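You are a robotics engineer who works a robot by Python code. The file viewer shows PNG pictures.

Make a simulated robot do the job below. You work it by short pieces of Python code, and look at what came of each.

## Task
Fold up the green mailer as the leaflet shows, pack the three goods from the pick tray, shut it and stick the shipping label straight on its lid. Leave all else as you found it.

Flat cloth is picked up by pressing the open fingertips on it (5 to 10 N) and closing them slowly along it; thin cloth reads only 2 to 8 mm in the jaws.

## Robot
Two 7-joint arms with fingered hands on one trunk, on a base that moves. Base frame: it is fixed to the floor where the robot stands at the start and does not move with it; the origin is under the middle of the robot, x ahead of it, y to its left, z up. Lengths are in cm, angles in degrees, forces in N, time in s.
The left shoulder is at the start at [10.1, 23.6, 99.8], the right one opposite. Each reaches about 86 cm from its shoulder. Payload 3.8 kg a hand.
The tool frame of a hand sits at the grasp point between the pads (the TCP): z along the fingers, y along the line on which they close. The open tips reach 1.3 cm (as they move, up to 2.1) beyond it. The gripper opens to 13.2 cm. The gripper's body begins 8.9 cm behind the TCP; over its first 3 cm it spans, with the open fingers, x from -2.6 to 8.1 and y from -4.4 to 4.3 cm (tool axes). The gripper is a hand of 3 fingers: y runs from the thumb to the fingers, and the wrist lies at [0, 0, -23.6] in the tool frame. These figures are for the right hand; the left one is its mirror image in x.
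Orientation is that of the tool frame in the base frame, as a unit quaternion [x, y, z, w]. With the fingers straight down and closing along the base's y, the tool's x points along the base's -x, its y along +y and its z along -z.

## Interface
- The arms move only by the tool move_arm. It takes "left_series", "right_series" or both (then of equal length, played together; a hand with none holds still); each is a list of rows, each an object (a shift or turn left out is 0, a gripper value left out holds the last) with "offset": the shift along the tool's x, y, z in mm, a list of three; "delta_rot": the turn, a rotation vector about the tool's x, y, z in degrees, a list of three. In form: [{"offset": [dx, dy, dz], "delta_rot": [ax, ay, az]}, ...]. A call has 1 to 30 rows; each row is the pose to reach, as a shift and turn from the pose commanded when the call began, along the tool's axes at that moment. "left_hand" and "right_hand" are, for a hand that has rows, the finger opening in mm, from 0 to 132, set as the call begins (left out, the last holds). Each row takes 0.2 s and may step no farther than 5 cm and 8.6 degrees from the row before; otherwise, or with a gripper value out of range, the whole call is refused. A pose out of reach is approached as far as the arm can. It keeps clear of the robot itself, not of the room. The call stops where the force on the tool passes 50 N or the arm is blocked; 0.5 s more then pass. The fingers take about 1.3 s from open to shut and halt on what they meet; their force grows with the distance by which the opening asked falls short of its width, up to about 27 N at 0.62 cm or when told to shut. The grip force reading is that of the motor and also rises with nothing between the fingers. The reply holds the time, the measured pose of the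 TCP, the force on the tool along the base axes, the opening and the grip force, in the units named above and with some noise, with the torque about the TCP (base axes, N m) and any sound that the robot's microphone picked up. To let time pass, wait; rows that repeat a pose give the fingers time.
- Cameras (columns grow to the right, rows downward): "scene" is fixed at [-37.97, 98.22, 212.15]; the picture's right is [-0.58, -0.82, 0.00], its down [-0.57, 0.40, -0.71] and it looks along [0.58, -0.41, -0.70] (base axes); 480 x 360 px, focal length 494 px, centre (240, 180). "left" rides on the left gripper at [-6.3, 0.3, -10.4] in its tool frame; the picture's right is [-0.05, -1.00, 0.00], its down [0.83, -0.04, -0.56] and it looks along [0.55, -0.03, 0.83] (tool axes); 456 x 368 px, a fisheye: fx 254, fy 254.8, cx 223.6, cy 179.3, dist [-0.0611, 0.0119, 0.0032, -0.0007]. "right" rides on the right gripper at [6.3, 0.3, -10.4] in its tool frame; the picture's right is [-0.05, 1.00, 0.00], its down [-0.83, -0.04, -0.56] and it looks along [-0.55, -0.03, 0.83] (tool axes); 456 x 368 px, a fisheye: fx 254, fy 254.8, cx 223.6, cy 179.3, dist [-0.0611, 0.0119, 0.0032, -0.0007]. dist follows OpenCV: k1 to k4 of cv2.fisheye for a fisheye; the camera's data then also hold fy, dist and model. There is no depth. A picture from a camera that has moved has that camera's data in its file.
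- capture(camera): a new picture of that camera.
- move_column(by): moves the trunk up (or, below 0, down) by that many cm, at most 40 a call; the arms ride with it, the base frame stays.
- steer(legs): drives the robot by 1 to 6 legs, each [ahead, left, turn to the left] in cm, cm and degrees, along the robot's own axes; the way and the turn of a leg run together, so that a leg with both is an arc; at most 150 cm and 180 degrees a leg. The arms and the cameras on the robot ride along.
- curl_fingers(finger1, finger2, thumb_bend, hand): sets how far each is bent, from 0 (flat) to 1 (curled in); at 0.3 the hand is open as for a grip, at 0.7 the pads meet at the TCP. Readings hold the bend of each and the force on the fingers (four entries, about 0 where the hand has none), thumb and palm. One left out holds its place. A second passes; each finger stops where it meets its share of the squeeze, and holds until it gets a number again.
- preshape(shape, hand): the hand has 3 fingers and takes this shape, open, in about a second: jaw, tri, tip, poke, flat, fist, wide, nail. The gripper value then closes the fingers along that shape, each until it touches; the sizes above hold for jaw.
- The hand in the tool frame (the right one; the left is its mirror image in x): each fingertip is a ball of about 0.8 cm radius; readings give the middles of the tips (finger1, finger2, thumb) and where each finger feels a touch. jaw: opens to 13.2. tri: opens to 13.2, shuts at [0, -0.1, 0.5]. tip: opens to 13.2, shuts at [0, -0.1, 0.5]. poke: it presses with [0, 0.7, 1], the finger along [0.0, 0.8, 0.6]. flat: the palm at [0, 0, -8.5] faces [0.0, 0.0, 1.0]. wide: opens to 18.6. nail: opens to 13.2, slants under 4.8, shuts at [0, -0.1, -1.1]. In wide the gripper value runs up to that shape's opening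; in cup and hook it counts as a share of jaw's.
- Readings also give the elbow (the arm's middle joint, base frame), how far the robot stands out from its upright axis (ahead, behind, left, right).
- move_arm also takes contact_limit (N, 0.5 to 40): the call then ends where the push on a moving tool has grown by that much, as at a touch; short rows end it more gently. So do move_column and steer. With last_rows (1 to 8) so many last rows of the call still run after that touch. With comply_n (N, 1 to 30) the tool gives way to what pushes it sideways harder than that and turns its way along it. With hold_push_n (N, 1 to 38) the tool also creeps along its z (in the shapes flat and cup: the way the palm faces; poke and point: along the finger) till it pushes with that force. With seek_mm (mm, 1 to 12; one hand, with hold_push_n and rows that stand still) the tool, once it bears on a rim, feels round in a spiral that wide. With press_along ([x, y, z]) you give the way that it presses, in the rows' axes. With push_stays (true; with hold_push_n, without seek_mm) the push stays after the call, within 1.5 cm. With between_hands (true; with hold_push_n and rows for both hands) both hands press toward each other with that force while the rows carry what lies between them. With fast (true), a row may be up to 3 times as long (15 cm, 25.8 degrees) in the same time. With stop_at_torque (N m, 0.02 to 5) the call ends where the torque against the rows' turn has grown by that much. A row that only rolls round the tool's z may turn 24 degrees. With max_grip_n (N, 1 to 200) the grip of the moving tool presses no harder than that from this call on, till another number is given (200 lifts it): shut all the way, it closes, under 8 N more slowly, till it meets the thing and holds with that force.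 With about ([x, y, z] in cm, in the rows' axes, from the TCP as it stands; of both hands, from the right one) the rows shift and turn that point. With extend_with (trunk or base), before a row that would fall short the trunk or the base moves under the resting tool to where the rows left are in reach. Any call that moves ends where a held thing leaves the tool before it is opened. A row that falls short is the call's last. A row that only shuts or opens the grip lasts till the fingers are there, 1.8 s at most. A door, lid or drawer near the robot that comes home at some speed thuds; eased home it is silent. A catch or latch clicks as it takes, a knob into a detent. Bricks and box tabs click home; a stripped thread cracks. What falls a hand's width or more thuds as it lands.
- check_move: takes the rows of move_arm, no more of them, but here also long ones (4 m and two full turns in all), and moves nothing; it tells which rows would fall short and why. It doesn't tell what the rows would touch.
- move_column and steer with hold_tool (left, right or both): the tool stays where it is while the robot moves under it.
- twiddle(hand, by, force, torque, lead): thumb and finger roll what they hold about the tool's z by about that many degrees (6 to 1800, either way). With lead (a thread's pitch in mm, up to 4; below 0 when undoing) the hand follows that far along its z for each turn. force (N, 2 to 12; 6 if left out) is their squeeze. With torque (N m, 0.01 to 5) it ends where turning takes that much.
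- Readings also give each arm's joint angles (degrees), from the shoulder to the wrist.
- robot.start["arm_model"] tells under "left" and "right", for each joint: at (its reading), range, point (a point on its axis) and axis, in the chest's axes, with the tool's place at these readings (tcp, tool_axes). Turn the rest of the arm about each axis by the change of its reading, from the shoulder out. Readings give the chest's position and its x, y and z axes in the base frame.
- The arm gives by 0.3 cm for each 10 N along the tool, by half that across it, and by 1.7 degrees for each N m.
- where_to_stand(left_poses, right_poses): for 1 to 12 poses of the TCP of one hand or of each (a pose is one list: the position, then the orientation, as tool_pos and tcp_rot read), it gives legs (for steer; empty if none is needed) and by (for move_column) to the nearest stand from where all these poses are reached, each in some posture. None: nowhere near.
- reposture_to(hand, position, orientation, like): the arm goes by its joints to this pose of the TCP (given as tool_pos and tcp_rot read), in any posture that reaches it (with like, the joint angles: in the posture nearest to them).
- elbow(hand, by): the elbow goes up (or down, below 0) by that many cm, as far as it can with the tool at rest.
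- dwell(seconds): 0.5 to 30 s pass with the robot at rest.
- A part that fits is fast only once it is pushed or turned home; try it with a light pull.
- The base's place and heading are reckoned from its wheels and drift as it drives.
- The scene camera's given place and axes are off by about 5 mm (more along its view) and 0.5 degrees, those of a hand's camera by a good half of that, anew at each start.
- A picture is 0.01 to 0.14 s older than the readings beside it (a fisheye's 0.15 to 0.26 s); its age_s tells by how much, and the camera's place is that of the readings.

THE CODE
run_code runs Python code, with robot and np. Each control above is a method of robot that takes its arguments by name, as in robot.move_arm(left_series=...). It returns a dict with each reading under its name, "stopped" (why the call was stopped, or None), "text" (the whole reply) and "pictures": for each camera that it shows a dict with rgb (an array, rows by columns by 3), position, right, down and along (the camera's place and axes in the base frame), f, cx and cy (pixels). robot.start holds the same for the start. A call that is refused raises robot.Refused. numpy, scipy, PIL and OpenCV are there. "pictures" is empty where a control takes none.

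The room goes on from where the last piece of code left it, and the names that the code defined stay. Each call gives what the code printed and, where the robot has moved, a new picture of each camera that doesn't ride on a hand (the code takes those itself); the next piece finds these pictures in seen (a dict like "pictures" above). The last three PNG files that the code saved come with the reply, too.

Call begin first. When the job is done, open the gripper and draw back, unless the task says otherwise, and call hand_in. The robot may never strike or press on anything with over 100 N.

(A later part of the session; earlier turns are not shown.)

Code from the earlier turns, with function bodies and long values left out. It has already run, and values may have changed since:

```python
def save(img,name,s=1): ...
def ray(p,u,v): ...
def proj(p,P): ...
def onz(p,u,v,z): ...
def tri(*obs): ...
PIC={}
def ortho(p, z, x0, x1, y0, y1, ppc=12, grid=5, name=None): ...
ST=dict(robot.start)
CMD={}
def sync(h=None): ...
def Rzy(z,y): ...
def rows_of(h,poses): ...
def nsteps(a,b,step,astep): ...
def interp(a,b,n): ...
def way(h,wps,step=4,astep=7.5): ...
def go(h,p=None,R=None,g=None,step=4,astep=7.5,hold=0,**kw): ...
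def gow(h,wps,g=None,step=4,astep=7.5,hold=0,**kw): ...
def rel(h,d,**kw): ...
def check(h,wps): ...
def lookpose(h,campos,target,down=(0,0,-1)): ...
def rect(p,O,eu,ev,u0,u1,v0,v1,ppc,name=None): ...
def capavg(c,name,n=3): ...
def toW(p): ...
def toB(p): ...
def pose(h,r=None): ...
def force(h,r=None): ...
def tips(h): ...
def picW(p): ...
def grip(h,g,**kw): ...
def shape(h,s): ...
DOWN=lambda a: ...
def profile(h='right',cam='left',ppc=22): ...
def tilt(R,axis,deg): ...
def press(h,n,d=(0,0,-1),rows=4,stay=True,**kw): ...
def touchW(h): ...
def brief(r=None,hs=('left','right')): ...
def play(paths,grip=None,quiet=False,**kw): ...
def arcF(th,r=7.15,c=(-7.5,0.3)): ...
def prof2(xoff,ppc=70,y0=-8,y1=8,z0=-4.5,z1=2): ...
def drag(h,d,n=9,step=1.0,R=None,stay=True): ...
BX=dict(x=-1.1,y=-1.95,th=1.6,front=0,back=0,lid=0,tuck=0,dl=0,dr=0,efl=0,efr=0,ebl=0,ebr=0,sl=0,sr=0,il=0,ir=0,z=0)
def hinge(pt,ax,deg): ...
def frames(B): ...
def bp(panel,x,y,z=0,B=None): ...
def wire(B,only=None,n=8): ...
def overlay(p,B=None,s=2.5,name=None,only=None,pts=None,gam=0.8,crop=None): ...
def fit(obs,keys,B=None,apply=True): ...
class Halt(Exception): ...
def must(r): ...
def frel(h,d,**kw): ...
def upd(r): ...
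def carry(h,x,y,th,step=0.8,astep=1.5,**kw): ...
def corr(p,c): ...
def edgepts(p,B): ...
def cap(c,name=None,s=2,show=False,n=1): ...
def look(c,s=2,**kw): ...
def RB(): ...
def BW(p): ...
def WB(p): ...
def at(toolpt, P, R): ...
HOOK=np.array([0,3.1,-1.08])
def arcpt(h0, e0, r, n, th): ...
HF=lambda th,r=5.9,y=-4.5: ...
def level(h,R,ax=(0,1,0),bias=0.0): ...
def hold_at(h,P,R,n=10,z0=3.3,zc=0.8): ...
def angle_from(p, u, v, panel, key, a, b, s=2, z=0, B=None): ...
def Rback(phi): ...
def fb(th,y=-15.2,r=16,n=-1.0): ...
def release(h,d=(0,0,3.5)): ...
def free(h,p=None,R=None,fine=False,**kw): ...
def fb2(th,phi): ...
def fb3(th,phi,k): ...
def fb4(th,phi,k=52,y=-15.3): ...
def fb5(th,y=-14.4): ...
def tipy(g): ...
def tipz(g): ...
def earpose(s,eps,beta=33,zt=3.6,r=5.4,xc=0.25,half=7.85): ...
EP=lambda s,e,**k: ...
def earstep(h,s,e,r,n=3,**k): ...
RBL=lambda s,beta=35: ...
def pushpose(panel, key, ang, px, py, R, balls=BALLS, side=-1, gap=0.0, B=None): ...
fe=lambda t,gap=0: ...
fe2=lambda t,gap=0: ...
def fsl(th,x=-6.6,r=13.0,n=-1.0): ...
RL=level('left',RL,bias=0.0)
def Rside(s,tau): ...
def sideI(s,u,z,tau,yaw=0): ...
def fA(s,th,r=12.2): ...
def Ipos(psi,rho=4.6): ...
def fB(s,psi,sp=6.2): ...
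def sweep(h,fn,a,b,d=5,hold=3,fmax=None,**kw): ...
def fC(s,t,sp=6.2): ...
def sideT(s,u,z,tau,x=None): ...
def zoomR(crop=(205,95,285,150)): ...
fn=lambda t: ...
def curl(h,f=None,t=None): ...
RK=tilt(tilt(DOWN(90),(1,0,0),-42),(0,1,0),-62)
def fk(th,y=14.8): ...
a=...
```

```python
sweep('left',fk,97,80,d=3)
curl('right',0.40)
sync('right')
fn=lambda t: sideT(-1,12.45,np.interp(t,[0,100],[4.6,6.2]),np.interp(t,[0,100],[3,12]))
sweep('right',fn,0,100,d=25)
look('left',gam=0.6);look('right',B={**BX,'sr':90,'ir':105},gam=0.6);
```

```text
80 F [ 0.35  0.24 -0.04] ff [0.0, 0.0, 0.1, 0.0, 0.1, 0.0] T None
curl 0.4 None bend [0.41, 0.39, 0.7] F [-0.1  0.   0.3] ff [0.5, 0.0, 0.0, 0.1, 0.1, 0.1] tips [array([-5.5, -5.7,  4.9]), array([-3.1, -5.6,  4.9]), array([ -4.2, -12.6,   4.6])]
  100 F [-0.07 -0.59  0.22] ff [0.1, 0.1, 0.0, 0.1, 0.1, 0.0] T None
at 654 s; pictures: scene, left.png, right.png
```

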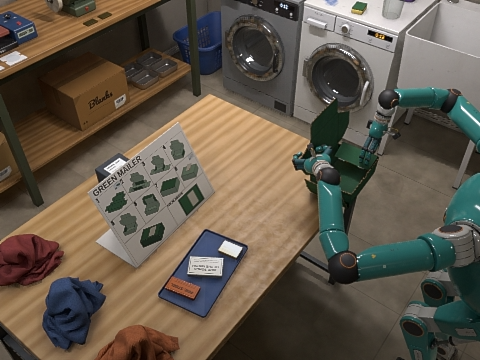

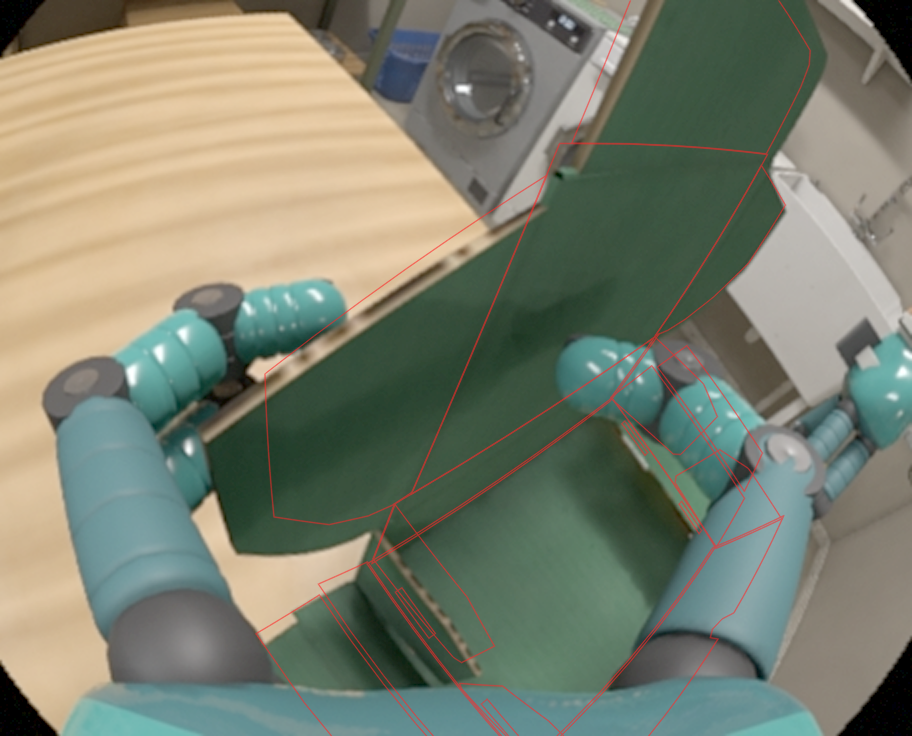

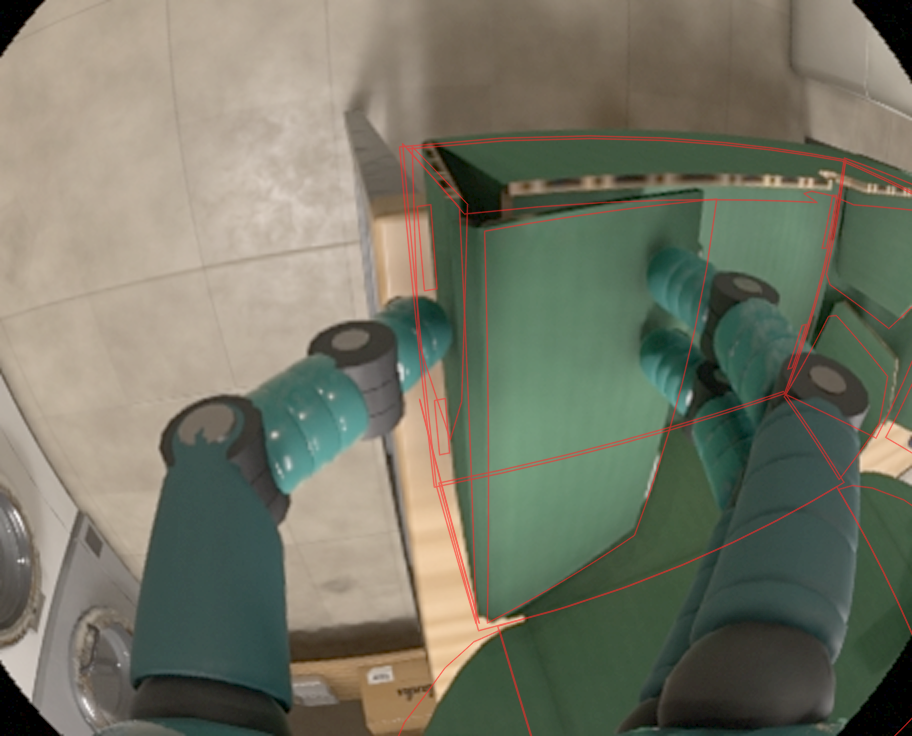

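```python
must(go('left',*fk(79,23),step=1.5,quiet=True))
shape('left','jaw')
free('left',*at((0,0,0),(-2,22,22),tilt(DOWN(135),(1,0,0),-25)),g=132)
free('left',*at((0,0,0),(-3,9,18),tilt(DOWN(180),(1,0,0),-12)),hold=3)
look('left',gam=0.6,s=2.5,only=['base','efl','ebl','front','back','sl']);
```

```text
at 662 s; pictures: scene, left.png
```

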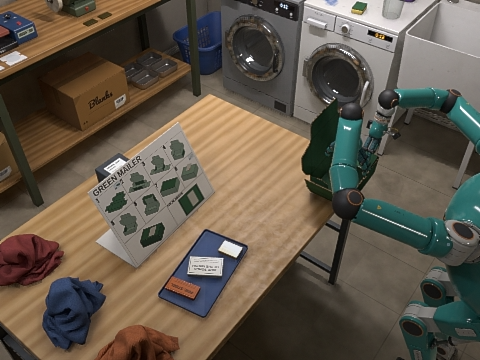

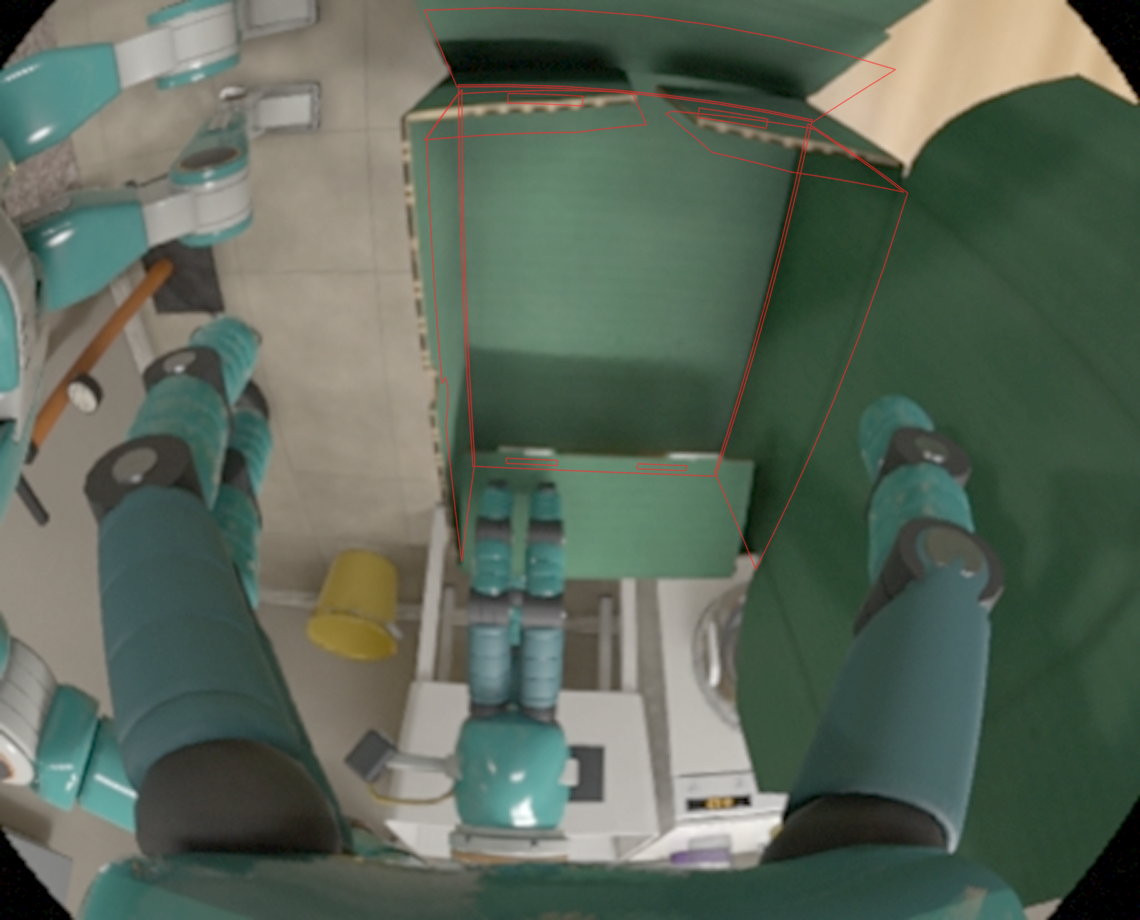

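```python
pr=cap('right',n=2)
fit([(PIC['left'],2.5,[(('front',-14.97,11.2),(411,122)),(('back',15.1,11.2),(902,169)),(('base',-7.62,11.45),(450,76)),(('base',7.62,11.45),(808,98)),(('efl',-13.2,18.35),(634,100)),(('ebl',13.2,18.35),(698,124)),(('back',15.1,-11.2),(757,557))]),
     (pr,2,[(('front',-14.97,-11.2),(508,195)),(('base',-7.62,-11.45),(428,147))])],['x','y','th','front','back','efl','ebl'])
overlay(PIC['left'],gam=0.6,s=2.5,only=['base','efl','ebl','front','back'],name='a.png');overlay(pr,gam=0.6,s=2,only=['base','efl','ebl','front','back'],name='b.png');
```

```text
{'x': -14.49, 'y': -15.95, 'th': 2.67, 'front': 87.66, 'back': 81.7, 'efl': 86.72, 'ebl': 90.35} res px [-1.1 -2.4  0.2 -1.7  0.7 -3.4  1.   0.1  0.3  0.   0.3  0.  -0.2  0.9 -1.6  0.4 -2.  -1. ]
at 662 s; pictures: a.png, b.png
```

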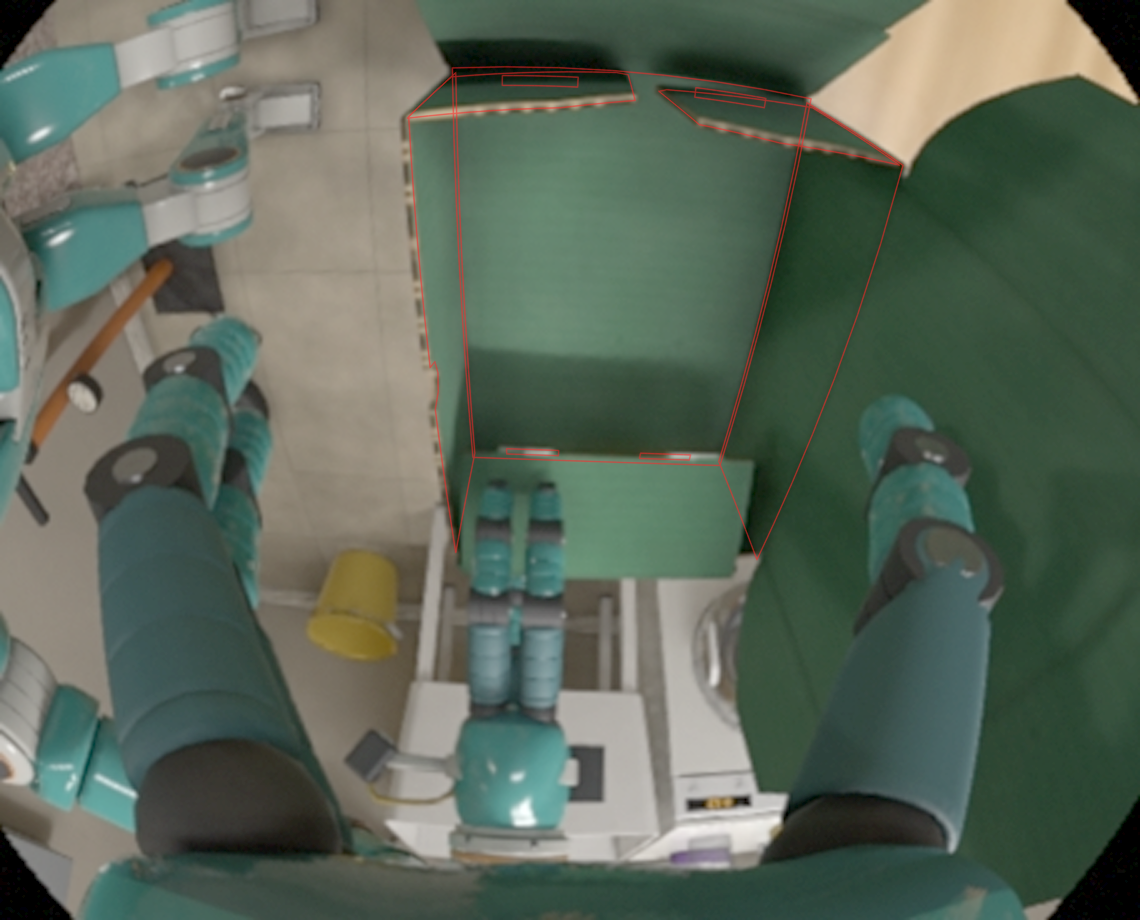

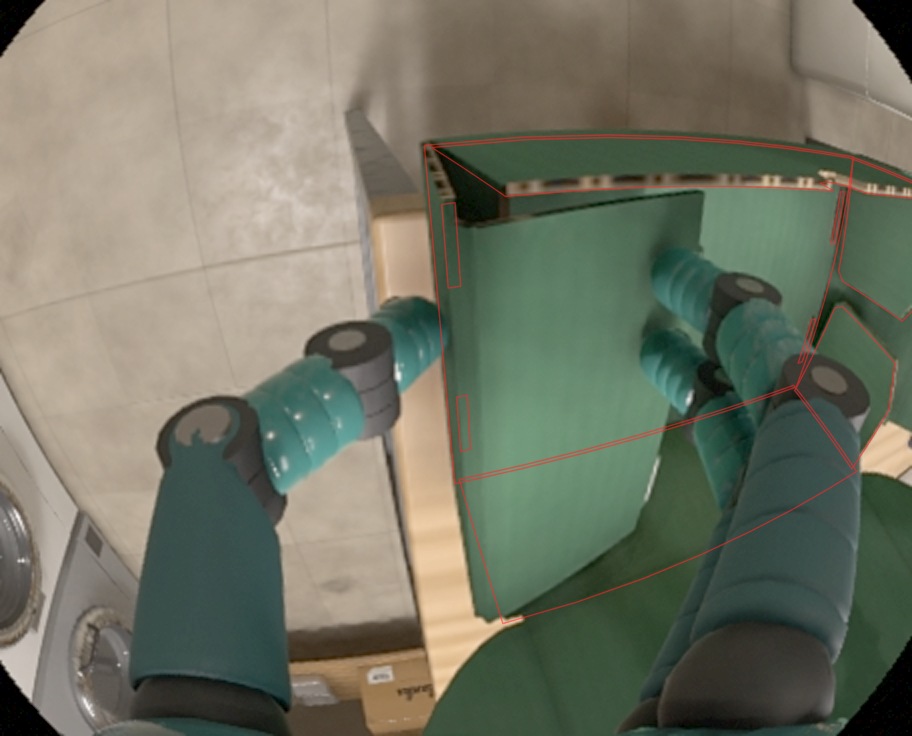

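```python
grip('left',0,n=12,quiet=True); print(ST['left_fingertips'])
RE=tilt(DOWN(180),(0,1,0),-22)
TP=np.array([0,0.1,0.25])
free('left',*at(TP,(4.3,11.2,12),RE),step=2)
free('left',*at(TP,(4.3,11.2,9.6),RE),step=1,fine=True)
print([WB(t) for t in tips('left')])
look('left',gam=0.6,only=['base','efl','ebl','front','back'])
for z in (8.9,8.5,8.1,7.8):
    r=go('left',*at(TP,(4.2,11.2,z),RE),step=0.3,hold=3,quiet=True); t=touchW('left')
    print(z,WB(pose('left')[0]),force('left').round(1),r['left_finger forces'],[None if x is None else WB(x).round(1) for x in t] if t else None)
    if force('left')[2]>4: break
look('right',B={**BX,'back':90},gam=0.6,only=['base','efl','ebl','front','back']);
```

```text
[[-1.21, 0.0, 0.31], [1.16, 0.0, 0.3], [-0.01, -0.21, 0.09]]
[array([ 4.44, 12.36,  9.76]), array([4.45, 9.99, 9.77]), array([ 4.56, 11.16, 10.05])]
8.9 [ 4.33 11.06  9.26] [-0.1  0.2  0.1] [0.1, 0.0, 0.1, 0.0, 0.0, 0.0] None
8.5 [ 4.27 11.04  8.92] [-0.3 -0.1  0.2] [0.1, 0.0, 0.0, 0.1, 0.1, 0.1] None
8.1 [ 4.3  11.13  8.7 ] [-0.4  0.   3.4] [0.1, 0.1, 0.1, 0.0, 0.0, 0.0] None
7.8 [ 4.23 11.03  8.57] [-1.9  0.1  7.1] [0.0, 0.0, 0.0, 0.0, 0.0, 0.1] None
at 679 s; pictures: scene, left.png, right.png
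```

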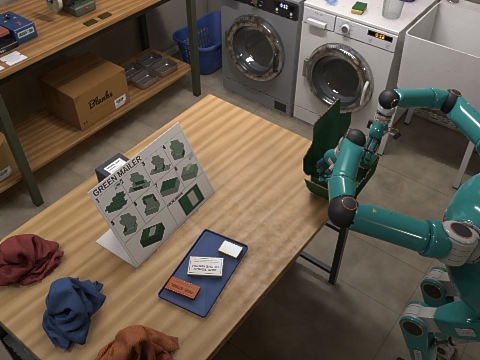

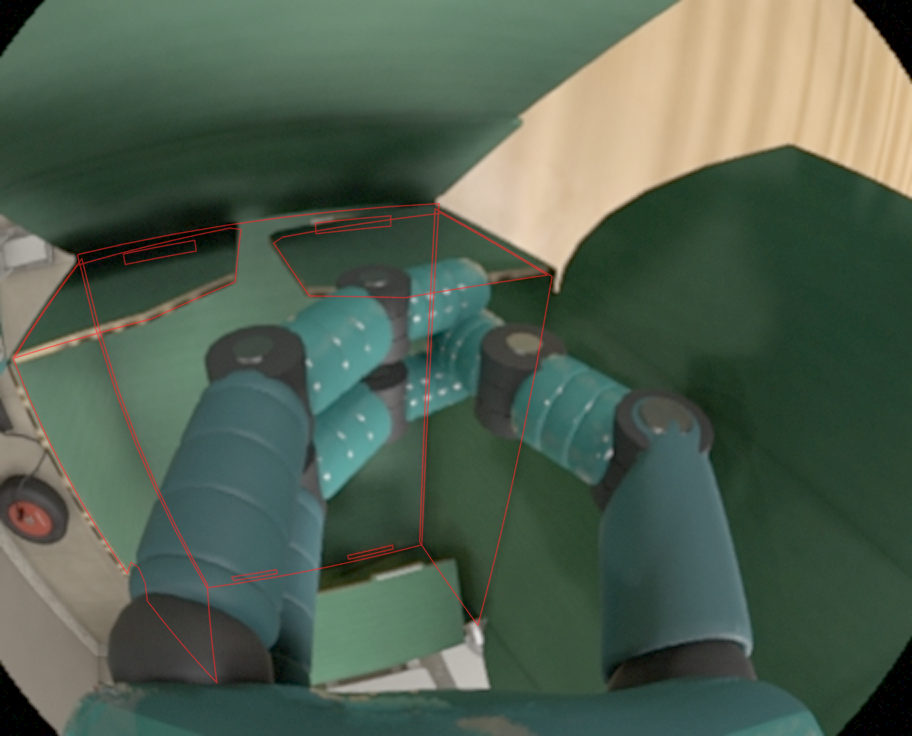

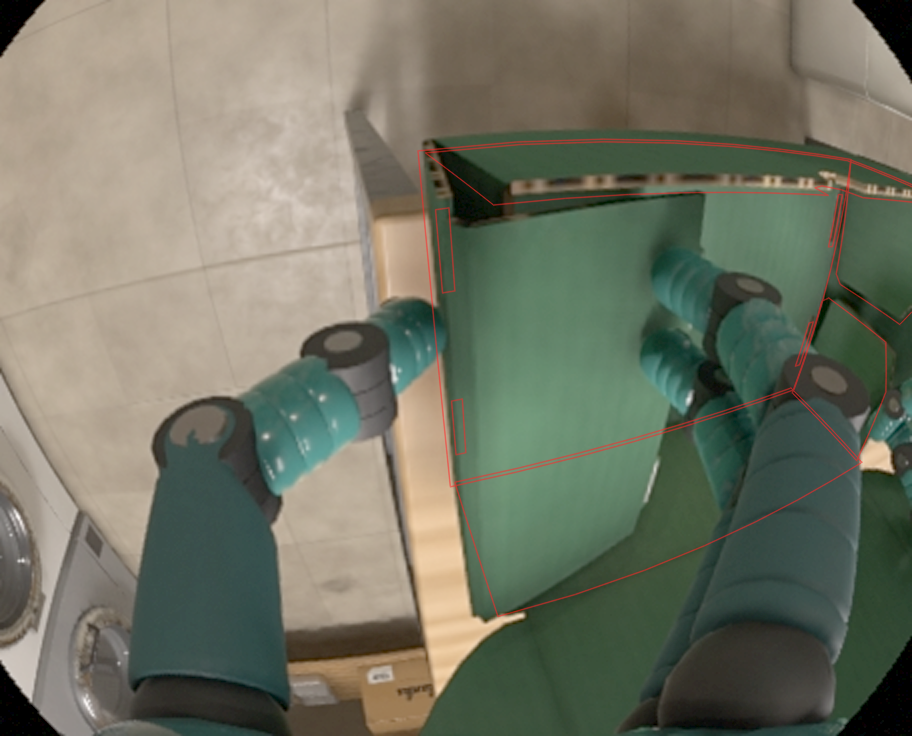

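```python
sync('left'); press('left',10,rows=3); BX['back']=90
sync('right')
tpos=WB(tips('right')[2]); print(tpos)
X0=0.3
must(go('right',*sideT(-1,13.3,6.4,14),step=1,quiet=True))
fn=lambda t: sideT(-1,np.interp(t,[0,100],[13.3,12.45]),np.interp(t,[0,100],[6.4,5.4]),np.interp(t,[0,100],[14,10]))
sweep('right',fn,0,100,d=25)
fn=lambda t: sideT(-1,12.45,np.interp(t,[0,100],[5.4,4.4]),np.interp(t,[0,100],[10,2]))
sweep('right',fn,0,100,d=20)
curl('right',0.46);curl('right',0.52)
brief(hs=['left'])
look('right',B={**BX,'sr':90,'ir':145},gam=0.6);
```

```text
L p [-10.89  -4.81   8.43] z [ 0.38  0.02 -0.92] y [-0.92 -0.05 -0.38] F [-2.5  0.2  8.6] w 0.0 ff [0.1, 0.0, 0.0, 0.1] T None
[ -4.45 -13.13   6.34]
  100 F [-0.06 -0.02 -0.08] ff [0.4, 0.2, 0.0, 0.0, 0.0, 0.0] T None
  100 F [0.14 0.11 0.57] ff [0.4, 0.2, 0.0, 0.1, 0.0, 0.1] T [array([-0.9, -6.2,  4. ]), None, None]
curl 0.46 None bend [0.46, 0.46, 0.7] F [-0.2  0.9  0. ] ff [1.0, 0.1, 0.1, 0.0, 0.1, 0.1] tips [array([-0.9, -6.7,  4.4]), array([ 1.4, -6.7,  4.5]), array([  0.2, -12.4,   4.3])]
curl 0.52 None bend [0.55, 0.52, 0.7] F [-0.1  1.5 -0.3] ff [1.5, 0.0, 0.0, 0.0, 0.0, 0.1] tips [array([-0.9, -8. ,  4.4]), array([ 1.5, -7.6,  4.4]), array([  0.2, -12.4,   4.3])]
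L p [-10.86  -4.57   8.07] z [ 0.38  0.02 -0.92] y [-0.92 -0.05 -0.38] F [-1.6 -0.2  9.9] w 0.0 ff [0.1, 0.0, 0.1, 0.1] T None
at 687 s; pictures: scene, right.png
```

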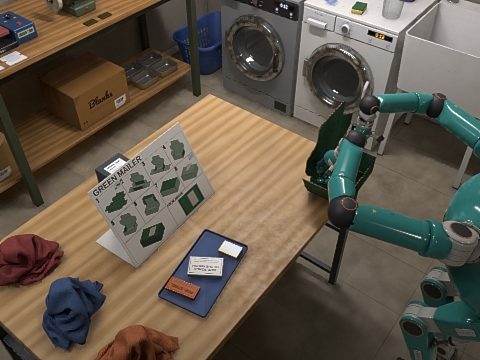

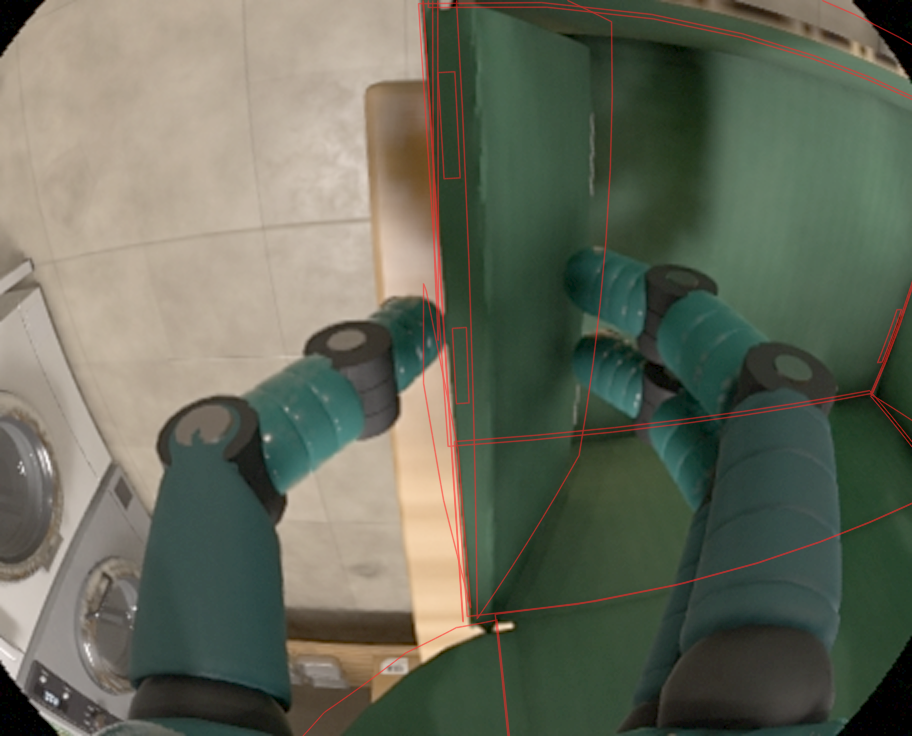

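```python
fn=lambda t: sideT(-1,12.35,np.interp(t,[0,100],[4.4,3.2]),np.interp(t,[0,100],[2,0]))
sweep('right',fn,0,100,d=25)
curl('right',0.58);curl('right',0.63)
look('right',B={**BX,'sr':90,'ir':170},gam=0.6);
```

```text
100 F [-0.53  0.82  1.33] ff [1.4, 0.0, 0.1, 0.0, 0.3, 0.0] T [array([-0.9, -8.7,  2.9]), None, array([  0.2, -11.4,   3.2])]
curl 0.58 None bend [0.53, 0.57, 0.7] F [-0.1  1.4  0.4] ff [0.1, 0.9, 0.0, 0.1, 0.1, 0.0] tips [array([-0.9, -7.8,  3.2]), array([ 1.4, -8.4,  3.1]), array([  0.2, -12.3,   3.2])]
curl 0.63 None bend [0.65, 0.64, 0.69] F [0.5 1.6 0.2] ff [1.7, 2.1, 0.0, 0.1, 0.5, 0.0] tips [array([-0.9, -9.5,  3. ]), array([ 1.5, -9.5,  2.9]), array([  0.2, -12.1,   3.1])]
at 691 s; pictures: scene, right.png
```

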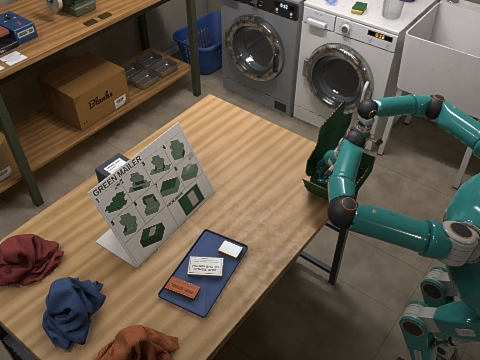

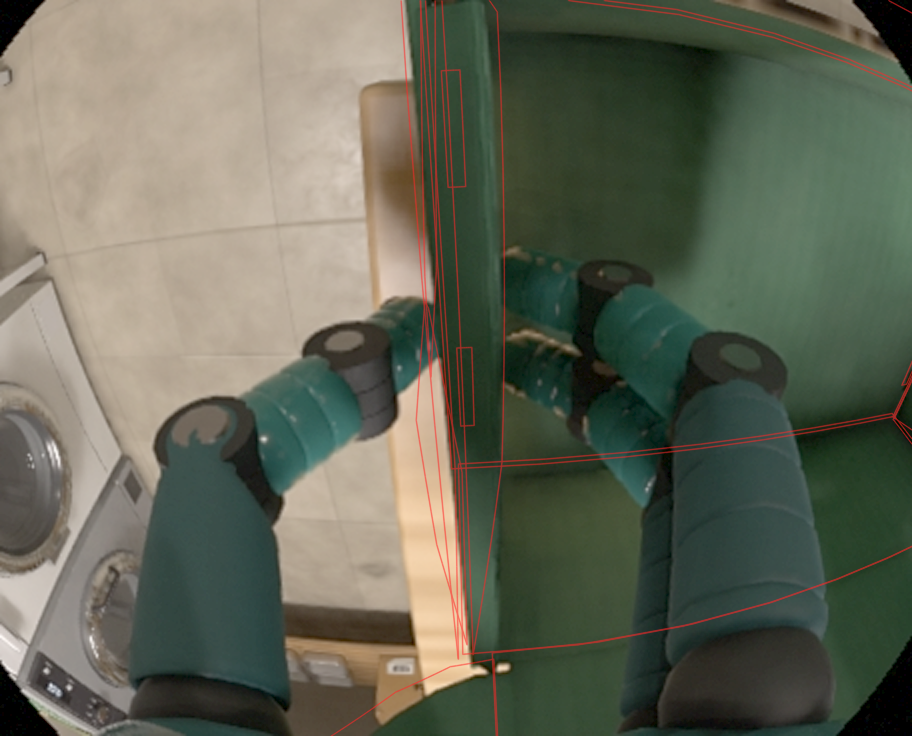

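```python
r=curl('right',0.69); print(r['text'][-300:])
r=upd(robot.dwell(seconds=0.7)); brief()
print([l for l in r['text'].split('\n') if not l.startswith(('left','right'))])
look('left',B=False,gam=0.5);
```

```text
curl 0.69 None bend [0.66, 0.67, 0.69] F [0.8 3.1 0. ] ff [0.0, 4.9, 0.0, 0.1, 4.0, 0.0] tips [array([-0.8, -9.9,  3. ]), array([  1.5, -10.2,   2.9]), array([  0.4, -12.4,   3.2])]
9, -31.1]
right_elbow: [44.5, -50.0, 101.86]
trunk travel left (down, up): [-30.5, 17.7]
robot x, y, heading: [-3.94, -27.35, 16.7]
stands out: [62.8, 28.9, 44.0, 42.8]
chest position: [1.03, -25.83, 100.72]
chest axes: [[0.8104, 0.2441, -0.5325], [-0.2884, 0.9575, 0.0001], [0.5099, 0.1535, 0.8464]]
L p [-10.84  -4.55   8.05] z [ 0.38  0.02 -0.92] y [-0.92 -0.05 -0.38] F [-1.1 -0.1  9.6] w 0.0 ff [0.1, 0.0, 0.1, 0.0] T None
R p [-13.78 -27.13   3.65] z [-0. -0. -1.] y [-0.05  1.   -0.  ] F [-0.3 -0.6  0.2] w 1.07 ff [3.3, 2.0, 2.5, 0.0] T [array([-14.88, -26.71,   3.13]), array([-12.68, -26.55,   2.9 ]), array([-13.74, -27.5 ,   3.14])]
['t: 693.2', 'trunk travel left (down, up): [-30.5, 17.7]', 'robot x, y, heading: [-3.94, -27.34, 16.7]', 'stands out: [62.8, 28.9, 44.0, 42.8]', 'chest position: [1.01, -25.81, 100.72]', 'chest axes: [[0.8104, 0.2443, -0.5324], [-0.2887, 0.9574, -0.0001], [0.5097, 0.1538, 0.8465]]']
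at 693 s; pictures: scene, left.png
```

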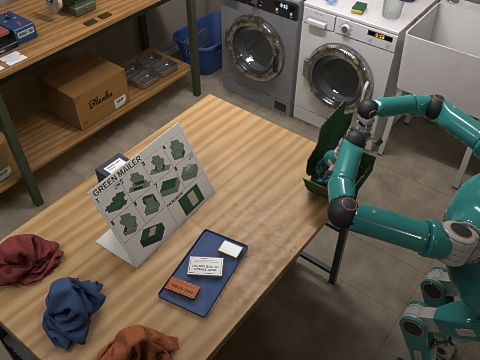

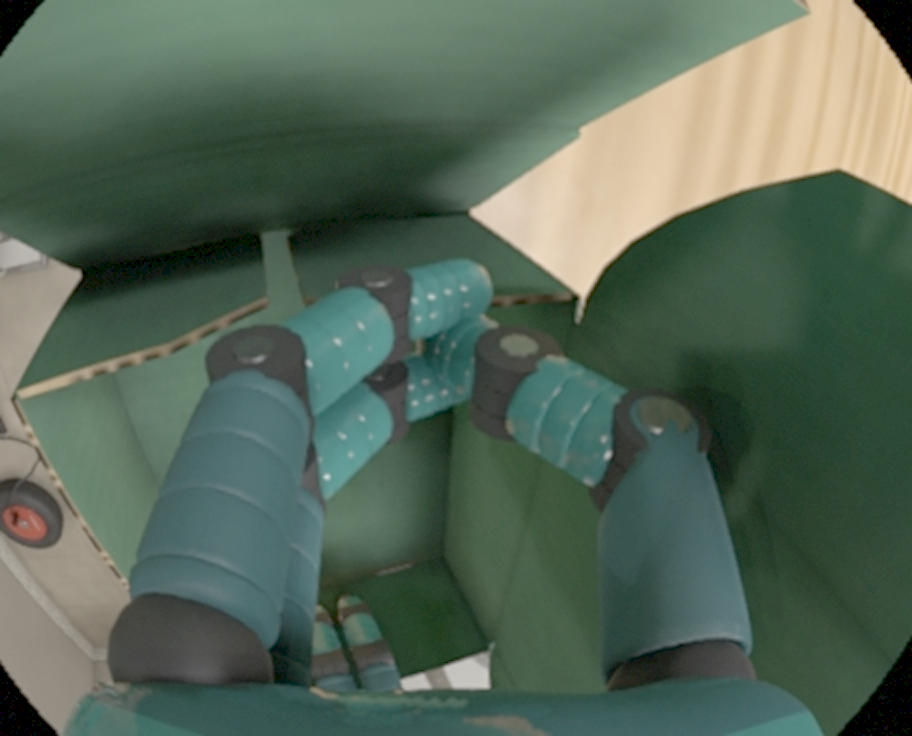

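```python
sync('right')
must(rel('right',[0,0.2,-1.0],step=0.4,hold=1))
r=grip('right',0,n=8,max_grip_n=200)
print([l for l in r['text'].split('\n') if not l.startswith(('left','right'))], r['right_grip_force'])
overlay(cap('left',n=3),False,s=6,gam=0.45,crop=(140,250,270,350),name='a.png');
```

```text
R p [-13.57 -27.3    3.28] z [ 0. -0. -1.] y [-0.05  1.   -0.  ] F [-0.6 -5.  11.9] w 0.96 ff [1.7, 7.0, 14.9, 0.0] T [array([-14.7 , -26.73,   2.75]), array([-12.36, -26.65,   2.57]), array([-13.49, -27.62,   2.72])]
R p [-13.62 -27.34   3.08] z [ 0. -0. -1.] y [-0.05  1.   -0.  ] F [ 0.4 -5.7 10.3] w 0.0 ff [12.4, 16.7, 34.9, 0.0] T [array([-14.73, -26.84,   2.56]), array([-12.51, -26.75,   2.5 ]), array([-13.51, -27.66,   2.57])]
['t: 696.3', 'trunk travel left (down, up): [-30.5, 17.7]', 'robot x, y, heading: [-3.94, -27.35, 16.7]', 'stands out: [62.8, 28.9, 44.0, 42.9]', 'chest position: [0.95, -26.05, 100.61]', 'chest axes: [[0.8106, 0.2445, -0.532], [-0.2885, 0.9575, 0.0005], [0.5095, 0.1531, 0.8467]]'] 27.2
at 696 s; pictures: scene, a.png
```

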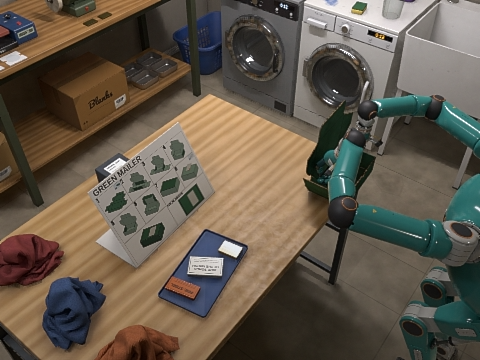

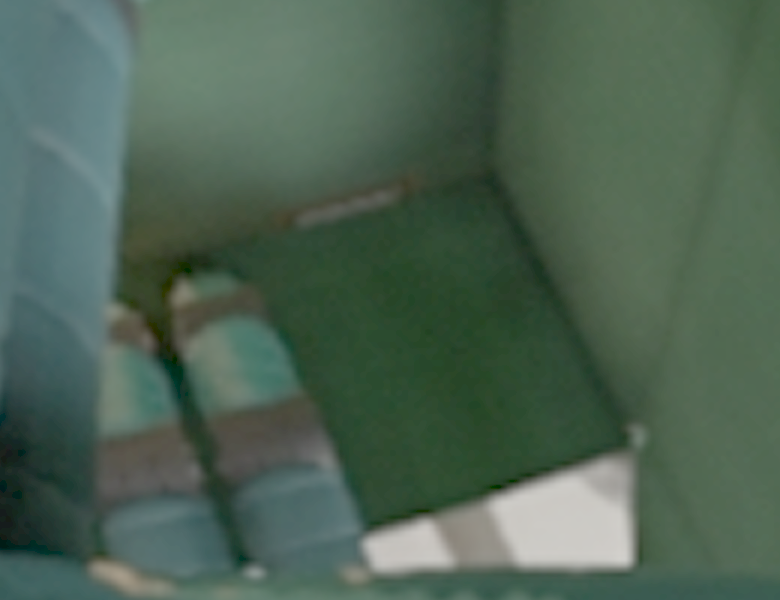

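```python
LOG=[]
_upd=upd
def upd(r):
    ex=[l for l in r.get('text','').split('\n') if not l.startswith(('left_','right_','t:','trunk travel','robot x','stands out','chest ','left joints','right joints','stopped'))]
    if ex: print('   >>',ex); LOG.append((r.get('t'),ex))
    return _upd(r)
r=grip('right',45,n=5); sync('right'); print([WB(t).round(1) for t in tips('right')])
overlay(cap('left',n=3),False,s=6,gam=0.45,crop=(140,250,270,350),name='a.png');
look('right',B=False,gam=0.6);
```

```text
R p [-13.62 -27.36   3.09] z [ 0. -0. -1.] y [-0.05  1.   -0.  ] F [-0.3  0.1  0.5] w 4.53 ff [0.6, 0.0, 0.0, 0.0] T [array([-14.89, -25.11,   2.44]), None, None]
[array([-0.8, -8.4,  2.5]), array([ 1.5, -8.3,  2.6]), array([  0.3, -14.7,   2.6])]
at 700 s; pictures: scene, a.png, right.png
```

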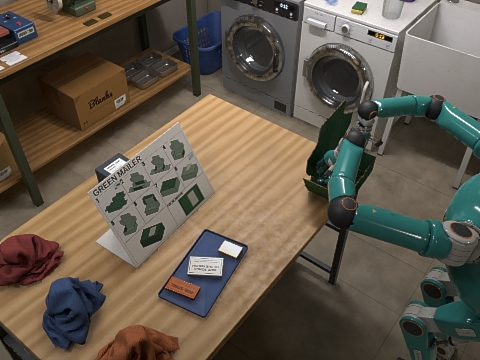

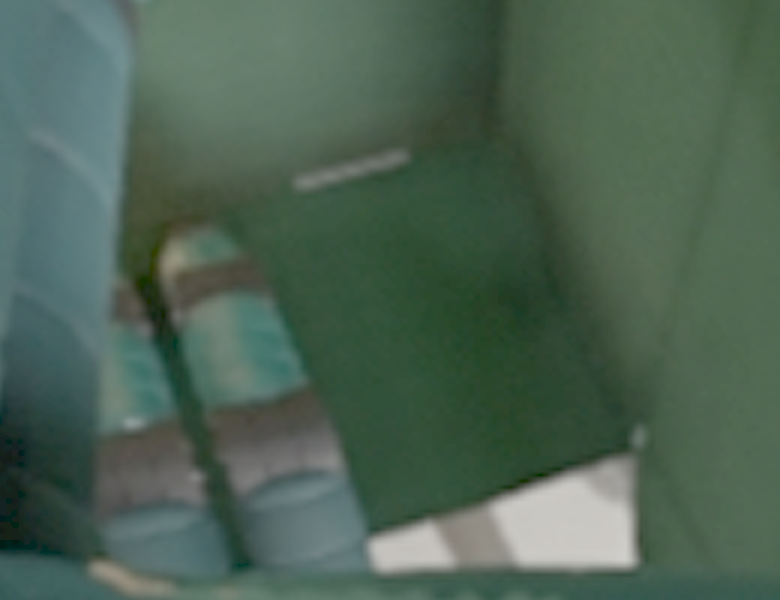

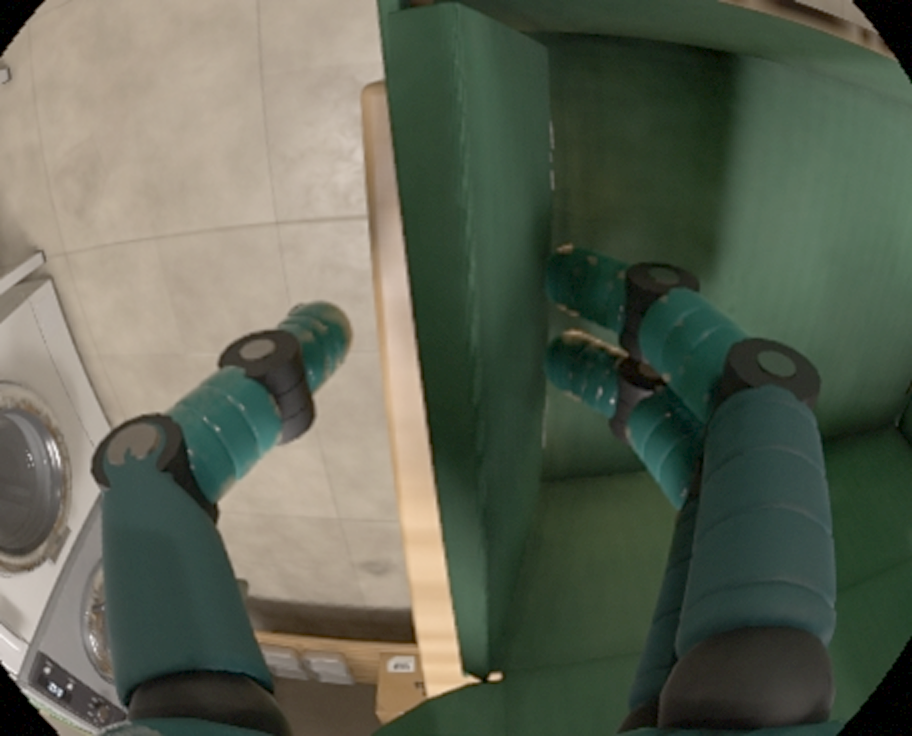

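```python
r=grip('right',0,n=8,max_grip_n=12)
release('left',(0,0,4))
free('left',*at((0,0,0),(-0.5,8,16),tilt(DOWN(180),(1,0,0),-5)),g=30)
brief()
PV=(at((0,0,0),(0.3,-1.0,5.0),tilt(DOWN(180),(1,0,0),-8)))
free('left',*at((0,0,0),(0.3,0,12),tilt(DOWN(180),(1,0,0),-8)))
free('left',*at((0,0,0),(0.0,0,5),tilt(DOWN(180),(1,0,0),-8)),step=2,hold=2)
p=cap('left',n=5); overlay(p,False,s=2.5,gam=0.45,name='a.png');
```

```text
R p [-13.61 -27.48   3.  ] z [ 0. -0. -1.] y [-0.05  1.   -0.  ] F [-0.4 -1.6  0.1] w 1.11 ff [2.6, 2.1, 9.4, 0.1] T [array([-14.72, -26.2 ,   2.59]), array([-12.45, -26.06,   2.59]), array([-13.64, -27.1 ,   2.77])]
L p [-15.49  -8.    15.99] z [-0.   -0.09 -1.  ] y [-1.   -0.04  0.  ] F [ 1.  -0.2  0. ] w 2.98 ff [0.0, 0.1, 0.1, 0.0] T None
R p [-13.6  -27.29   3.01] z [ 0.01 -0.   -1.  ] y [-0.05  1.   -0.  ] F [-0.3  0.4 -0.4] w 1.11 ff [4.3, 3.5, 7.8, 0.0] T [array([-14.79, -25.97,   2.6 ]), array([-12.5 , -25.92,   2.63]), array([-13.59, -26.71,   2.7 ])]
at 708 s; pictures: scene, a.png
```

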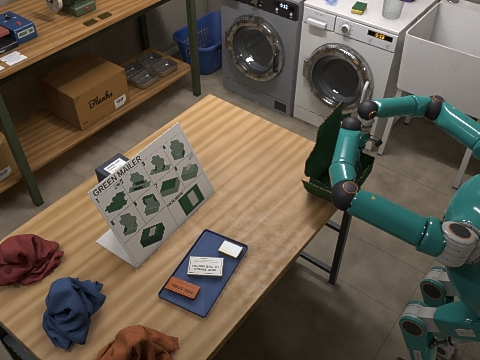

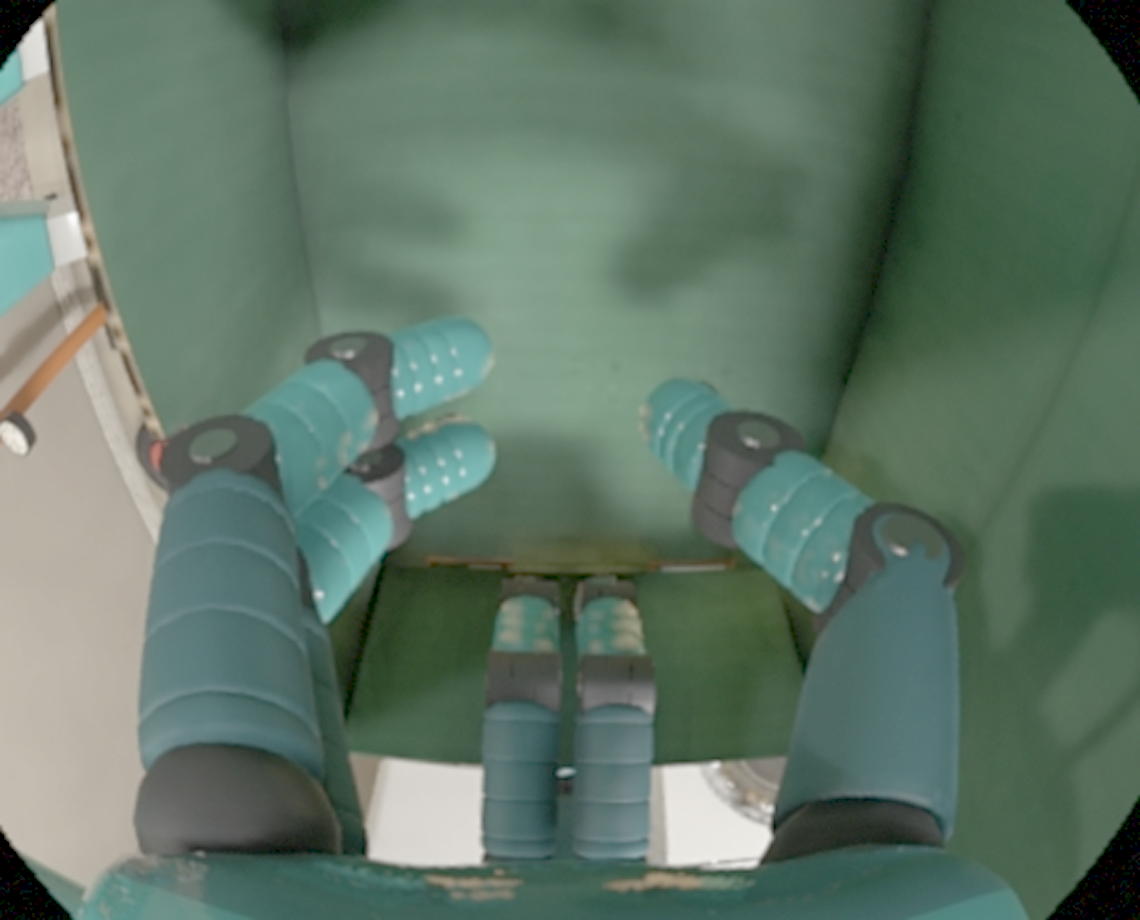

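```python
free('left',*at((0,0,0),(0.0,2,14),tilt(DOWN(180),(1,0,0),-8)),step=2)
free('left',*at((0,0,0),(-1,8,19),tilt(DOWN(180),(1,0,0),-15)),g=100,hold=3)
overlay(cap('left',n=2),s=2.5,gam=0.6,name='a.png',only=['base','front','back','efl','ebl'])
sync('right'); p0=CMD['right'][0].copy(); print(WB(p0))
grip('right',28,n=3,quiet=True); sync('right')
must(go('right',CMD['right'][0]+RB().apply([-4.6,0.3,0]),step=1,hold=1))
grip('right',0,n=8,max_grip_n=8)
look('right',B=False,gam=0.5);
```

```text
[  0.37 -11.39   2.99]
R p [-18.34 -27.03   2.61] z [-0. -0. -1.] y [-0.05  1.   -0.  ] F [ 1.6 -0.3  0.8] w 2.11 ff [1.0, 0.0, 0.8, 0.0] T [array([-19.56, -25.76,   1.93]), None, array([-18.18, -28.04,   2.18])]
R p [-18.32 -27.03   2.59] z [-0. -0. -1.] y [-0.05  1.   -0.  ] F [-0.4 -0.2  0. ] w 1.13 ff [2.5, 1.8, 4.2, 0.0] T [array([-19.59, -26.36,   2.13]), array([-17.22, -26.53,   2.14]), array([-18.23, -27.38,   2.28])]
at 718 s; pictures: scene, a.png, right.png
```

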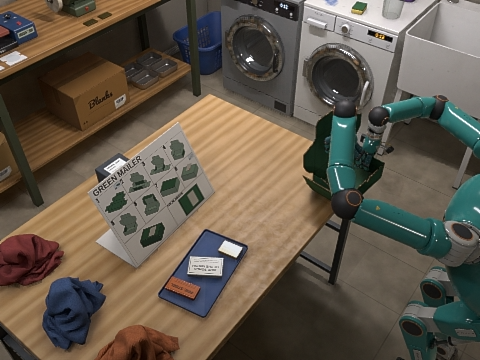

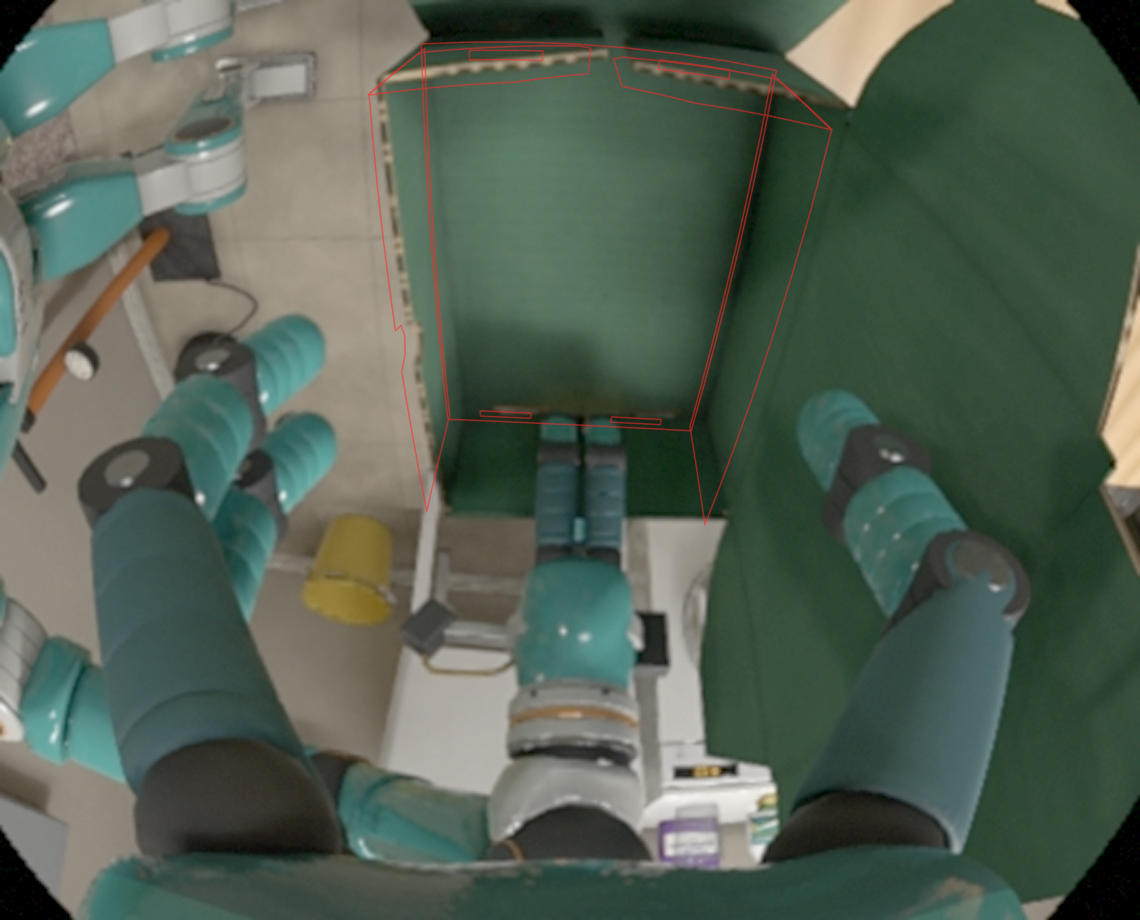

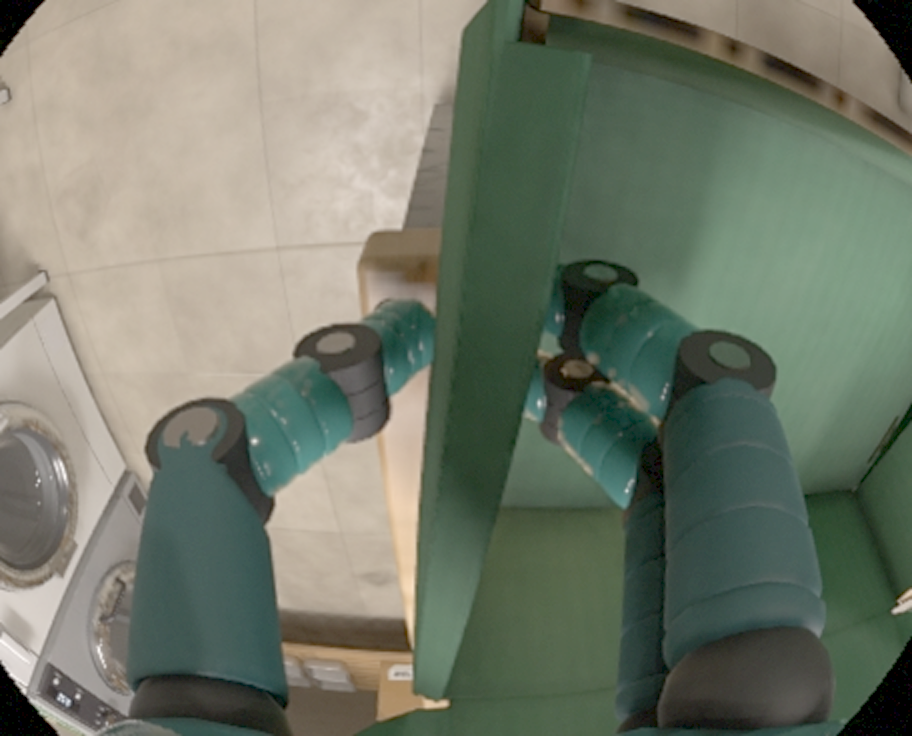

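```python
look('left',s=2.5,gam=0.6,only=['base','front','back','efl','ebl']);
```

```text
at 718 s; pictures: left.png
```

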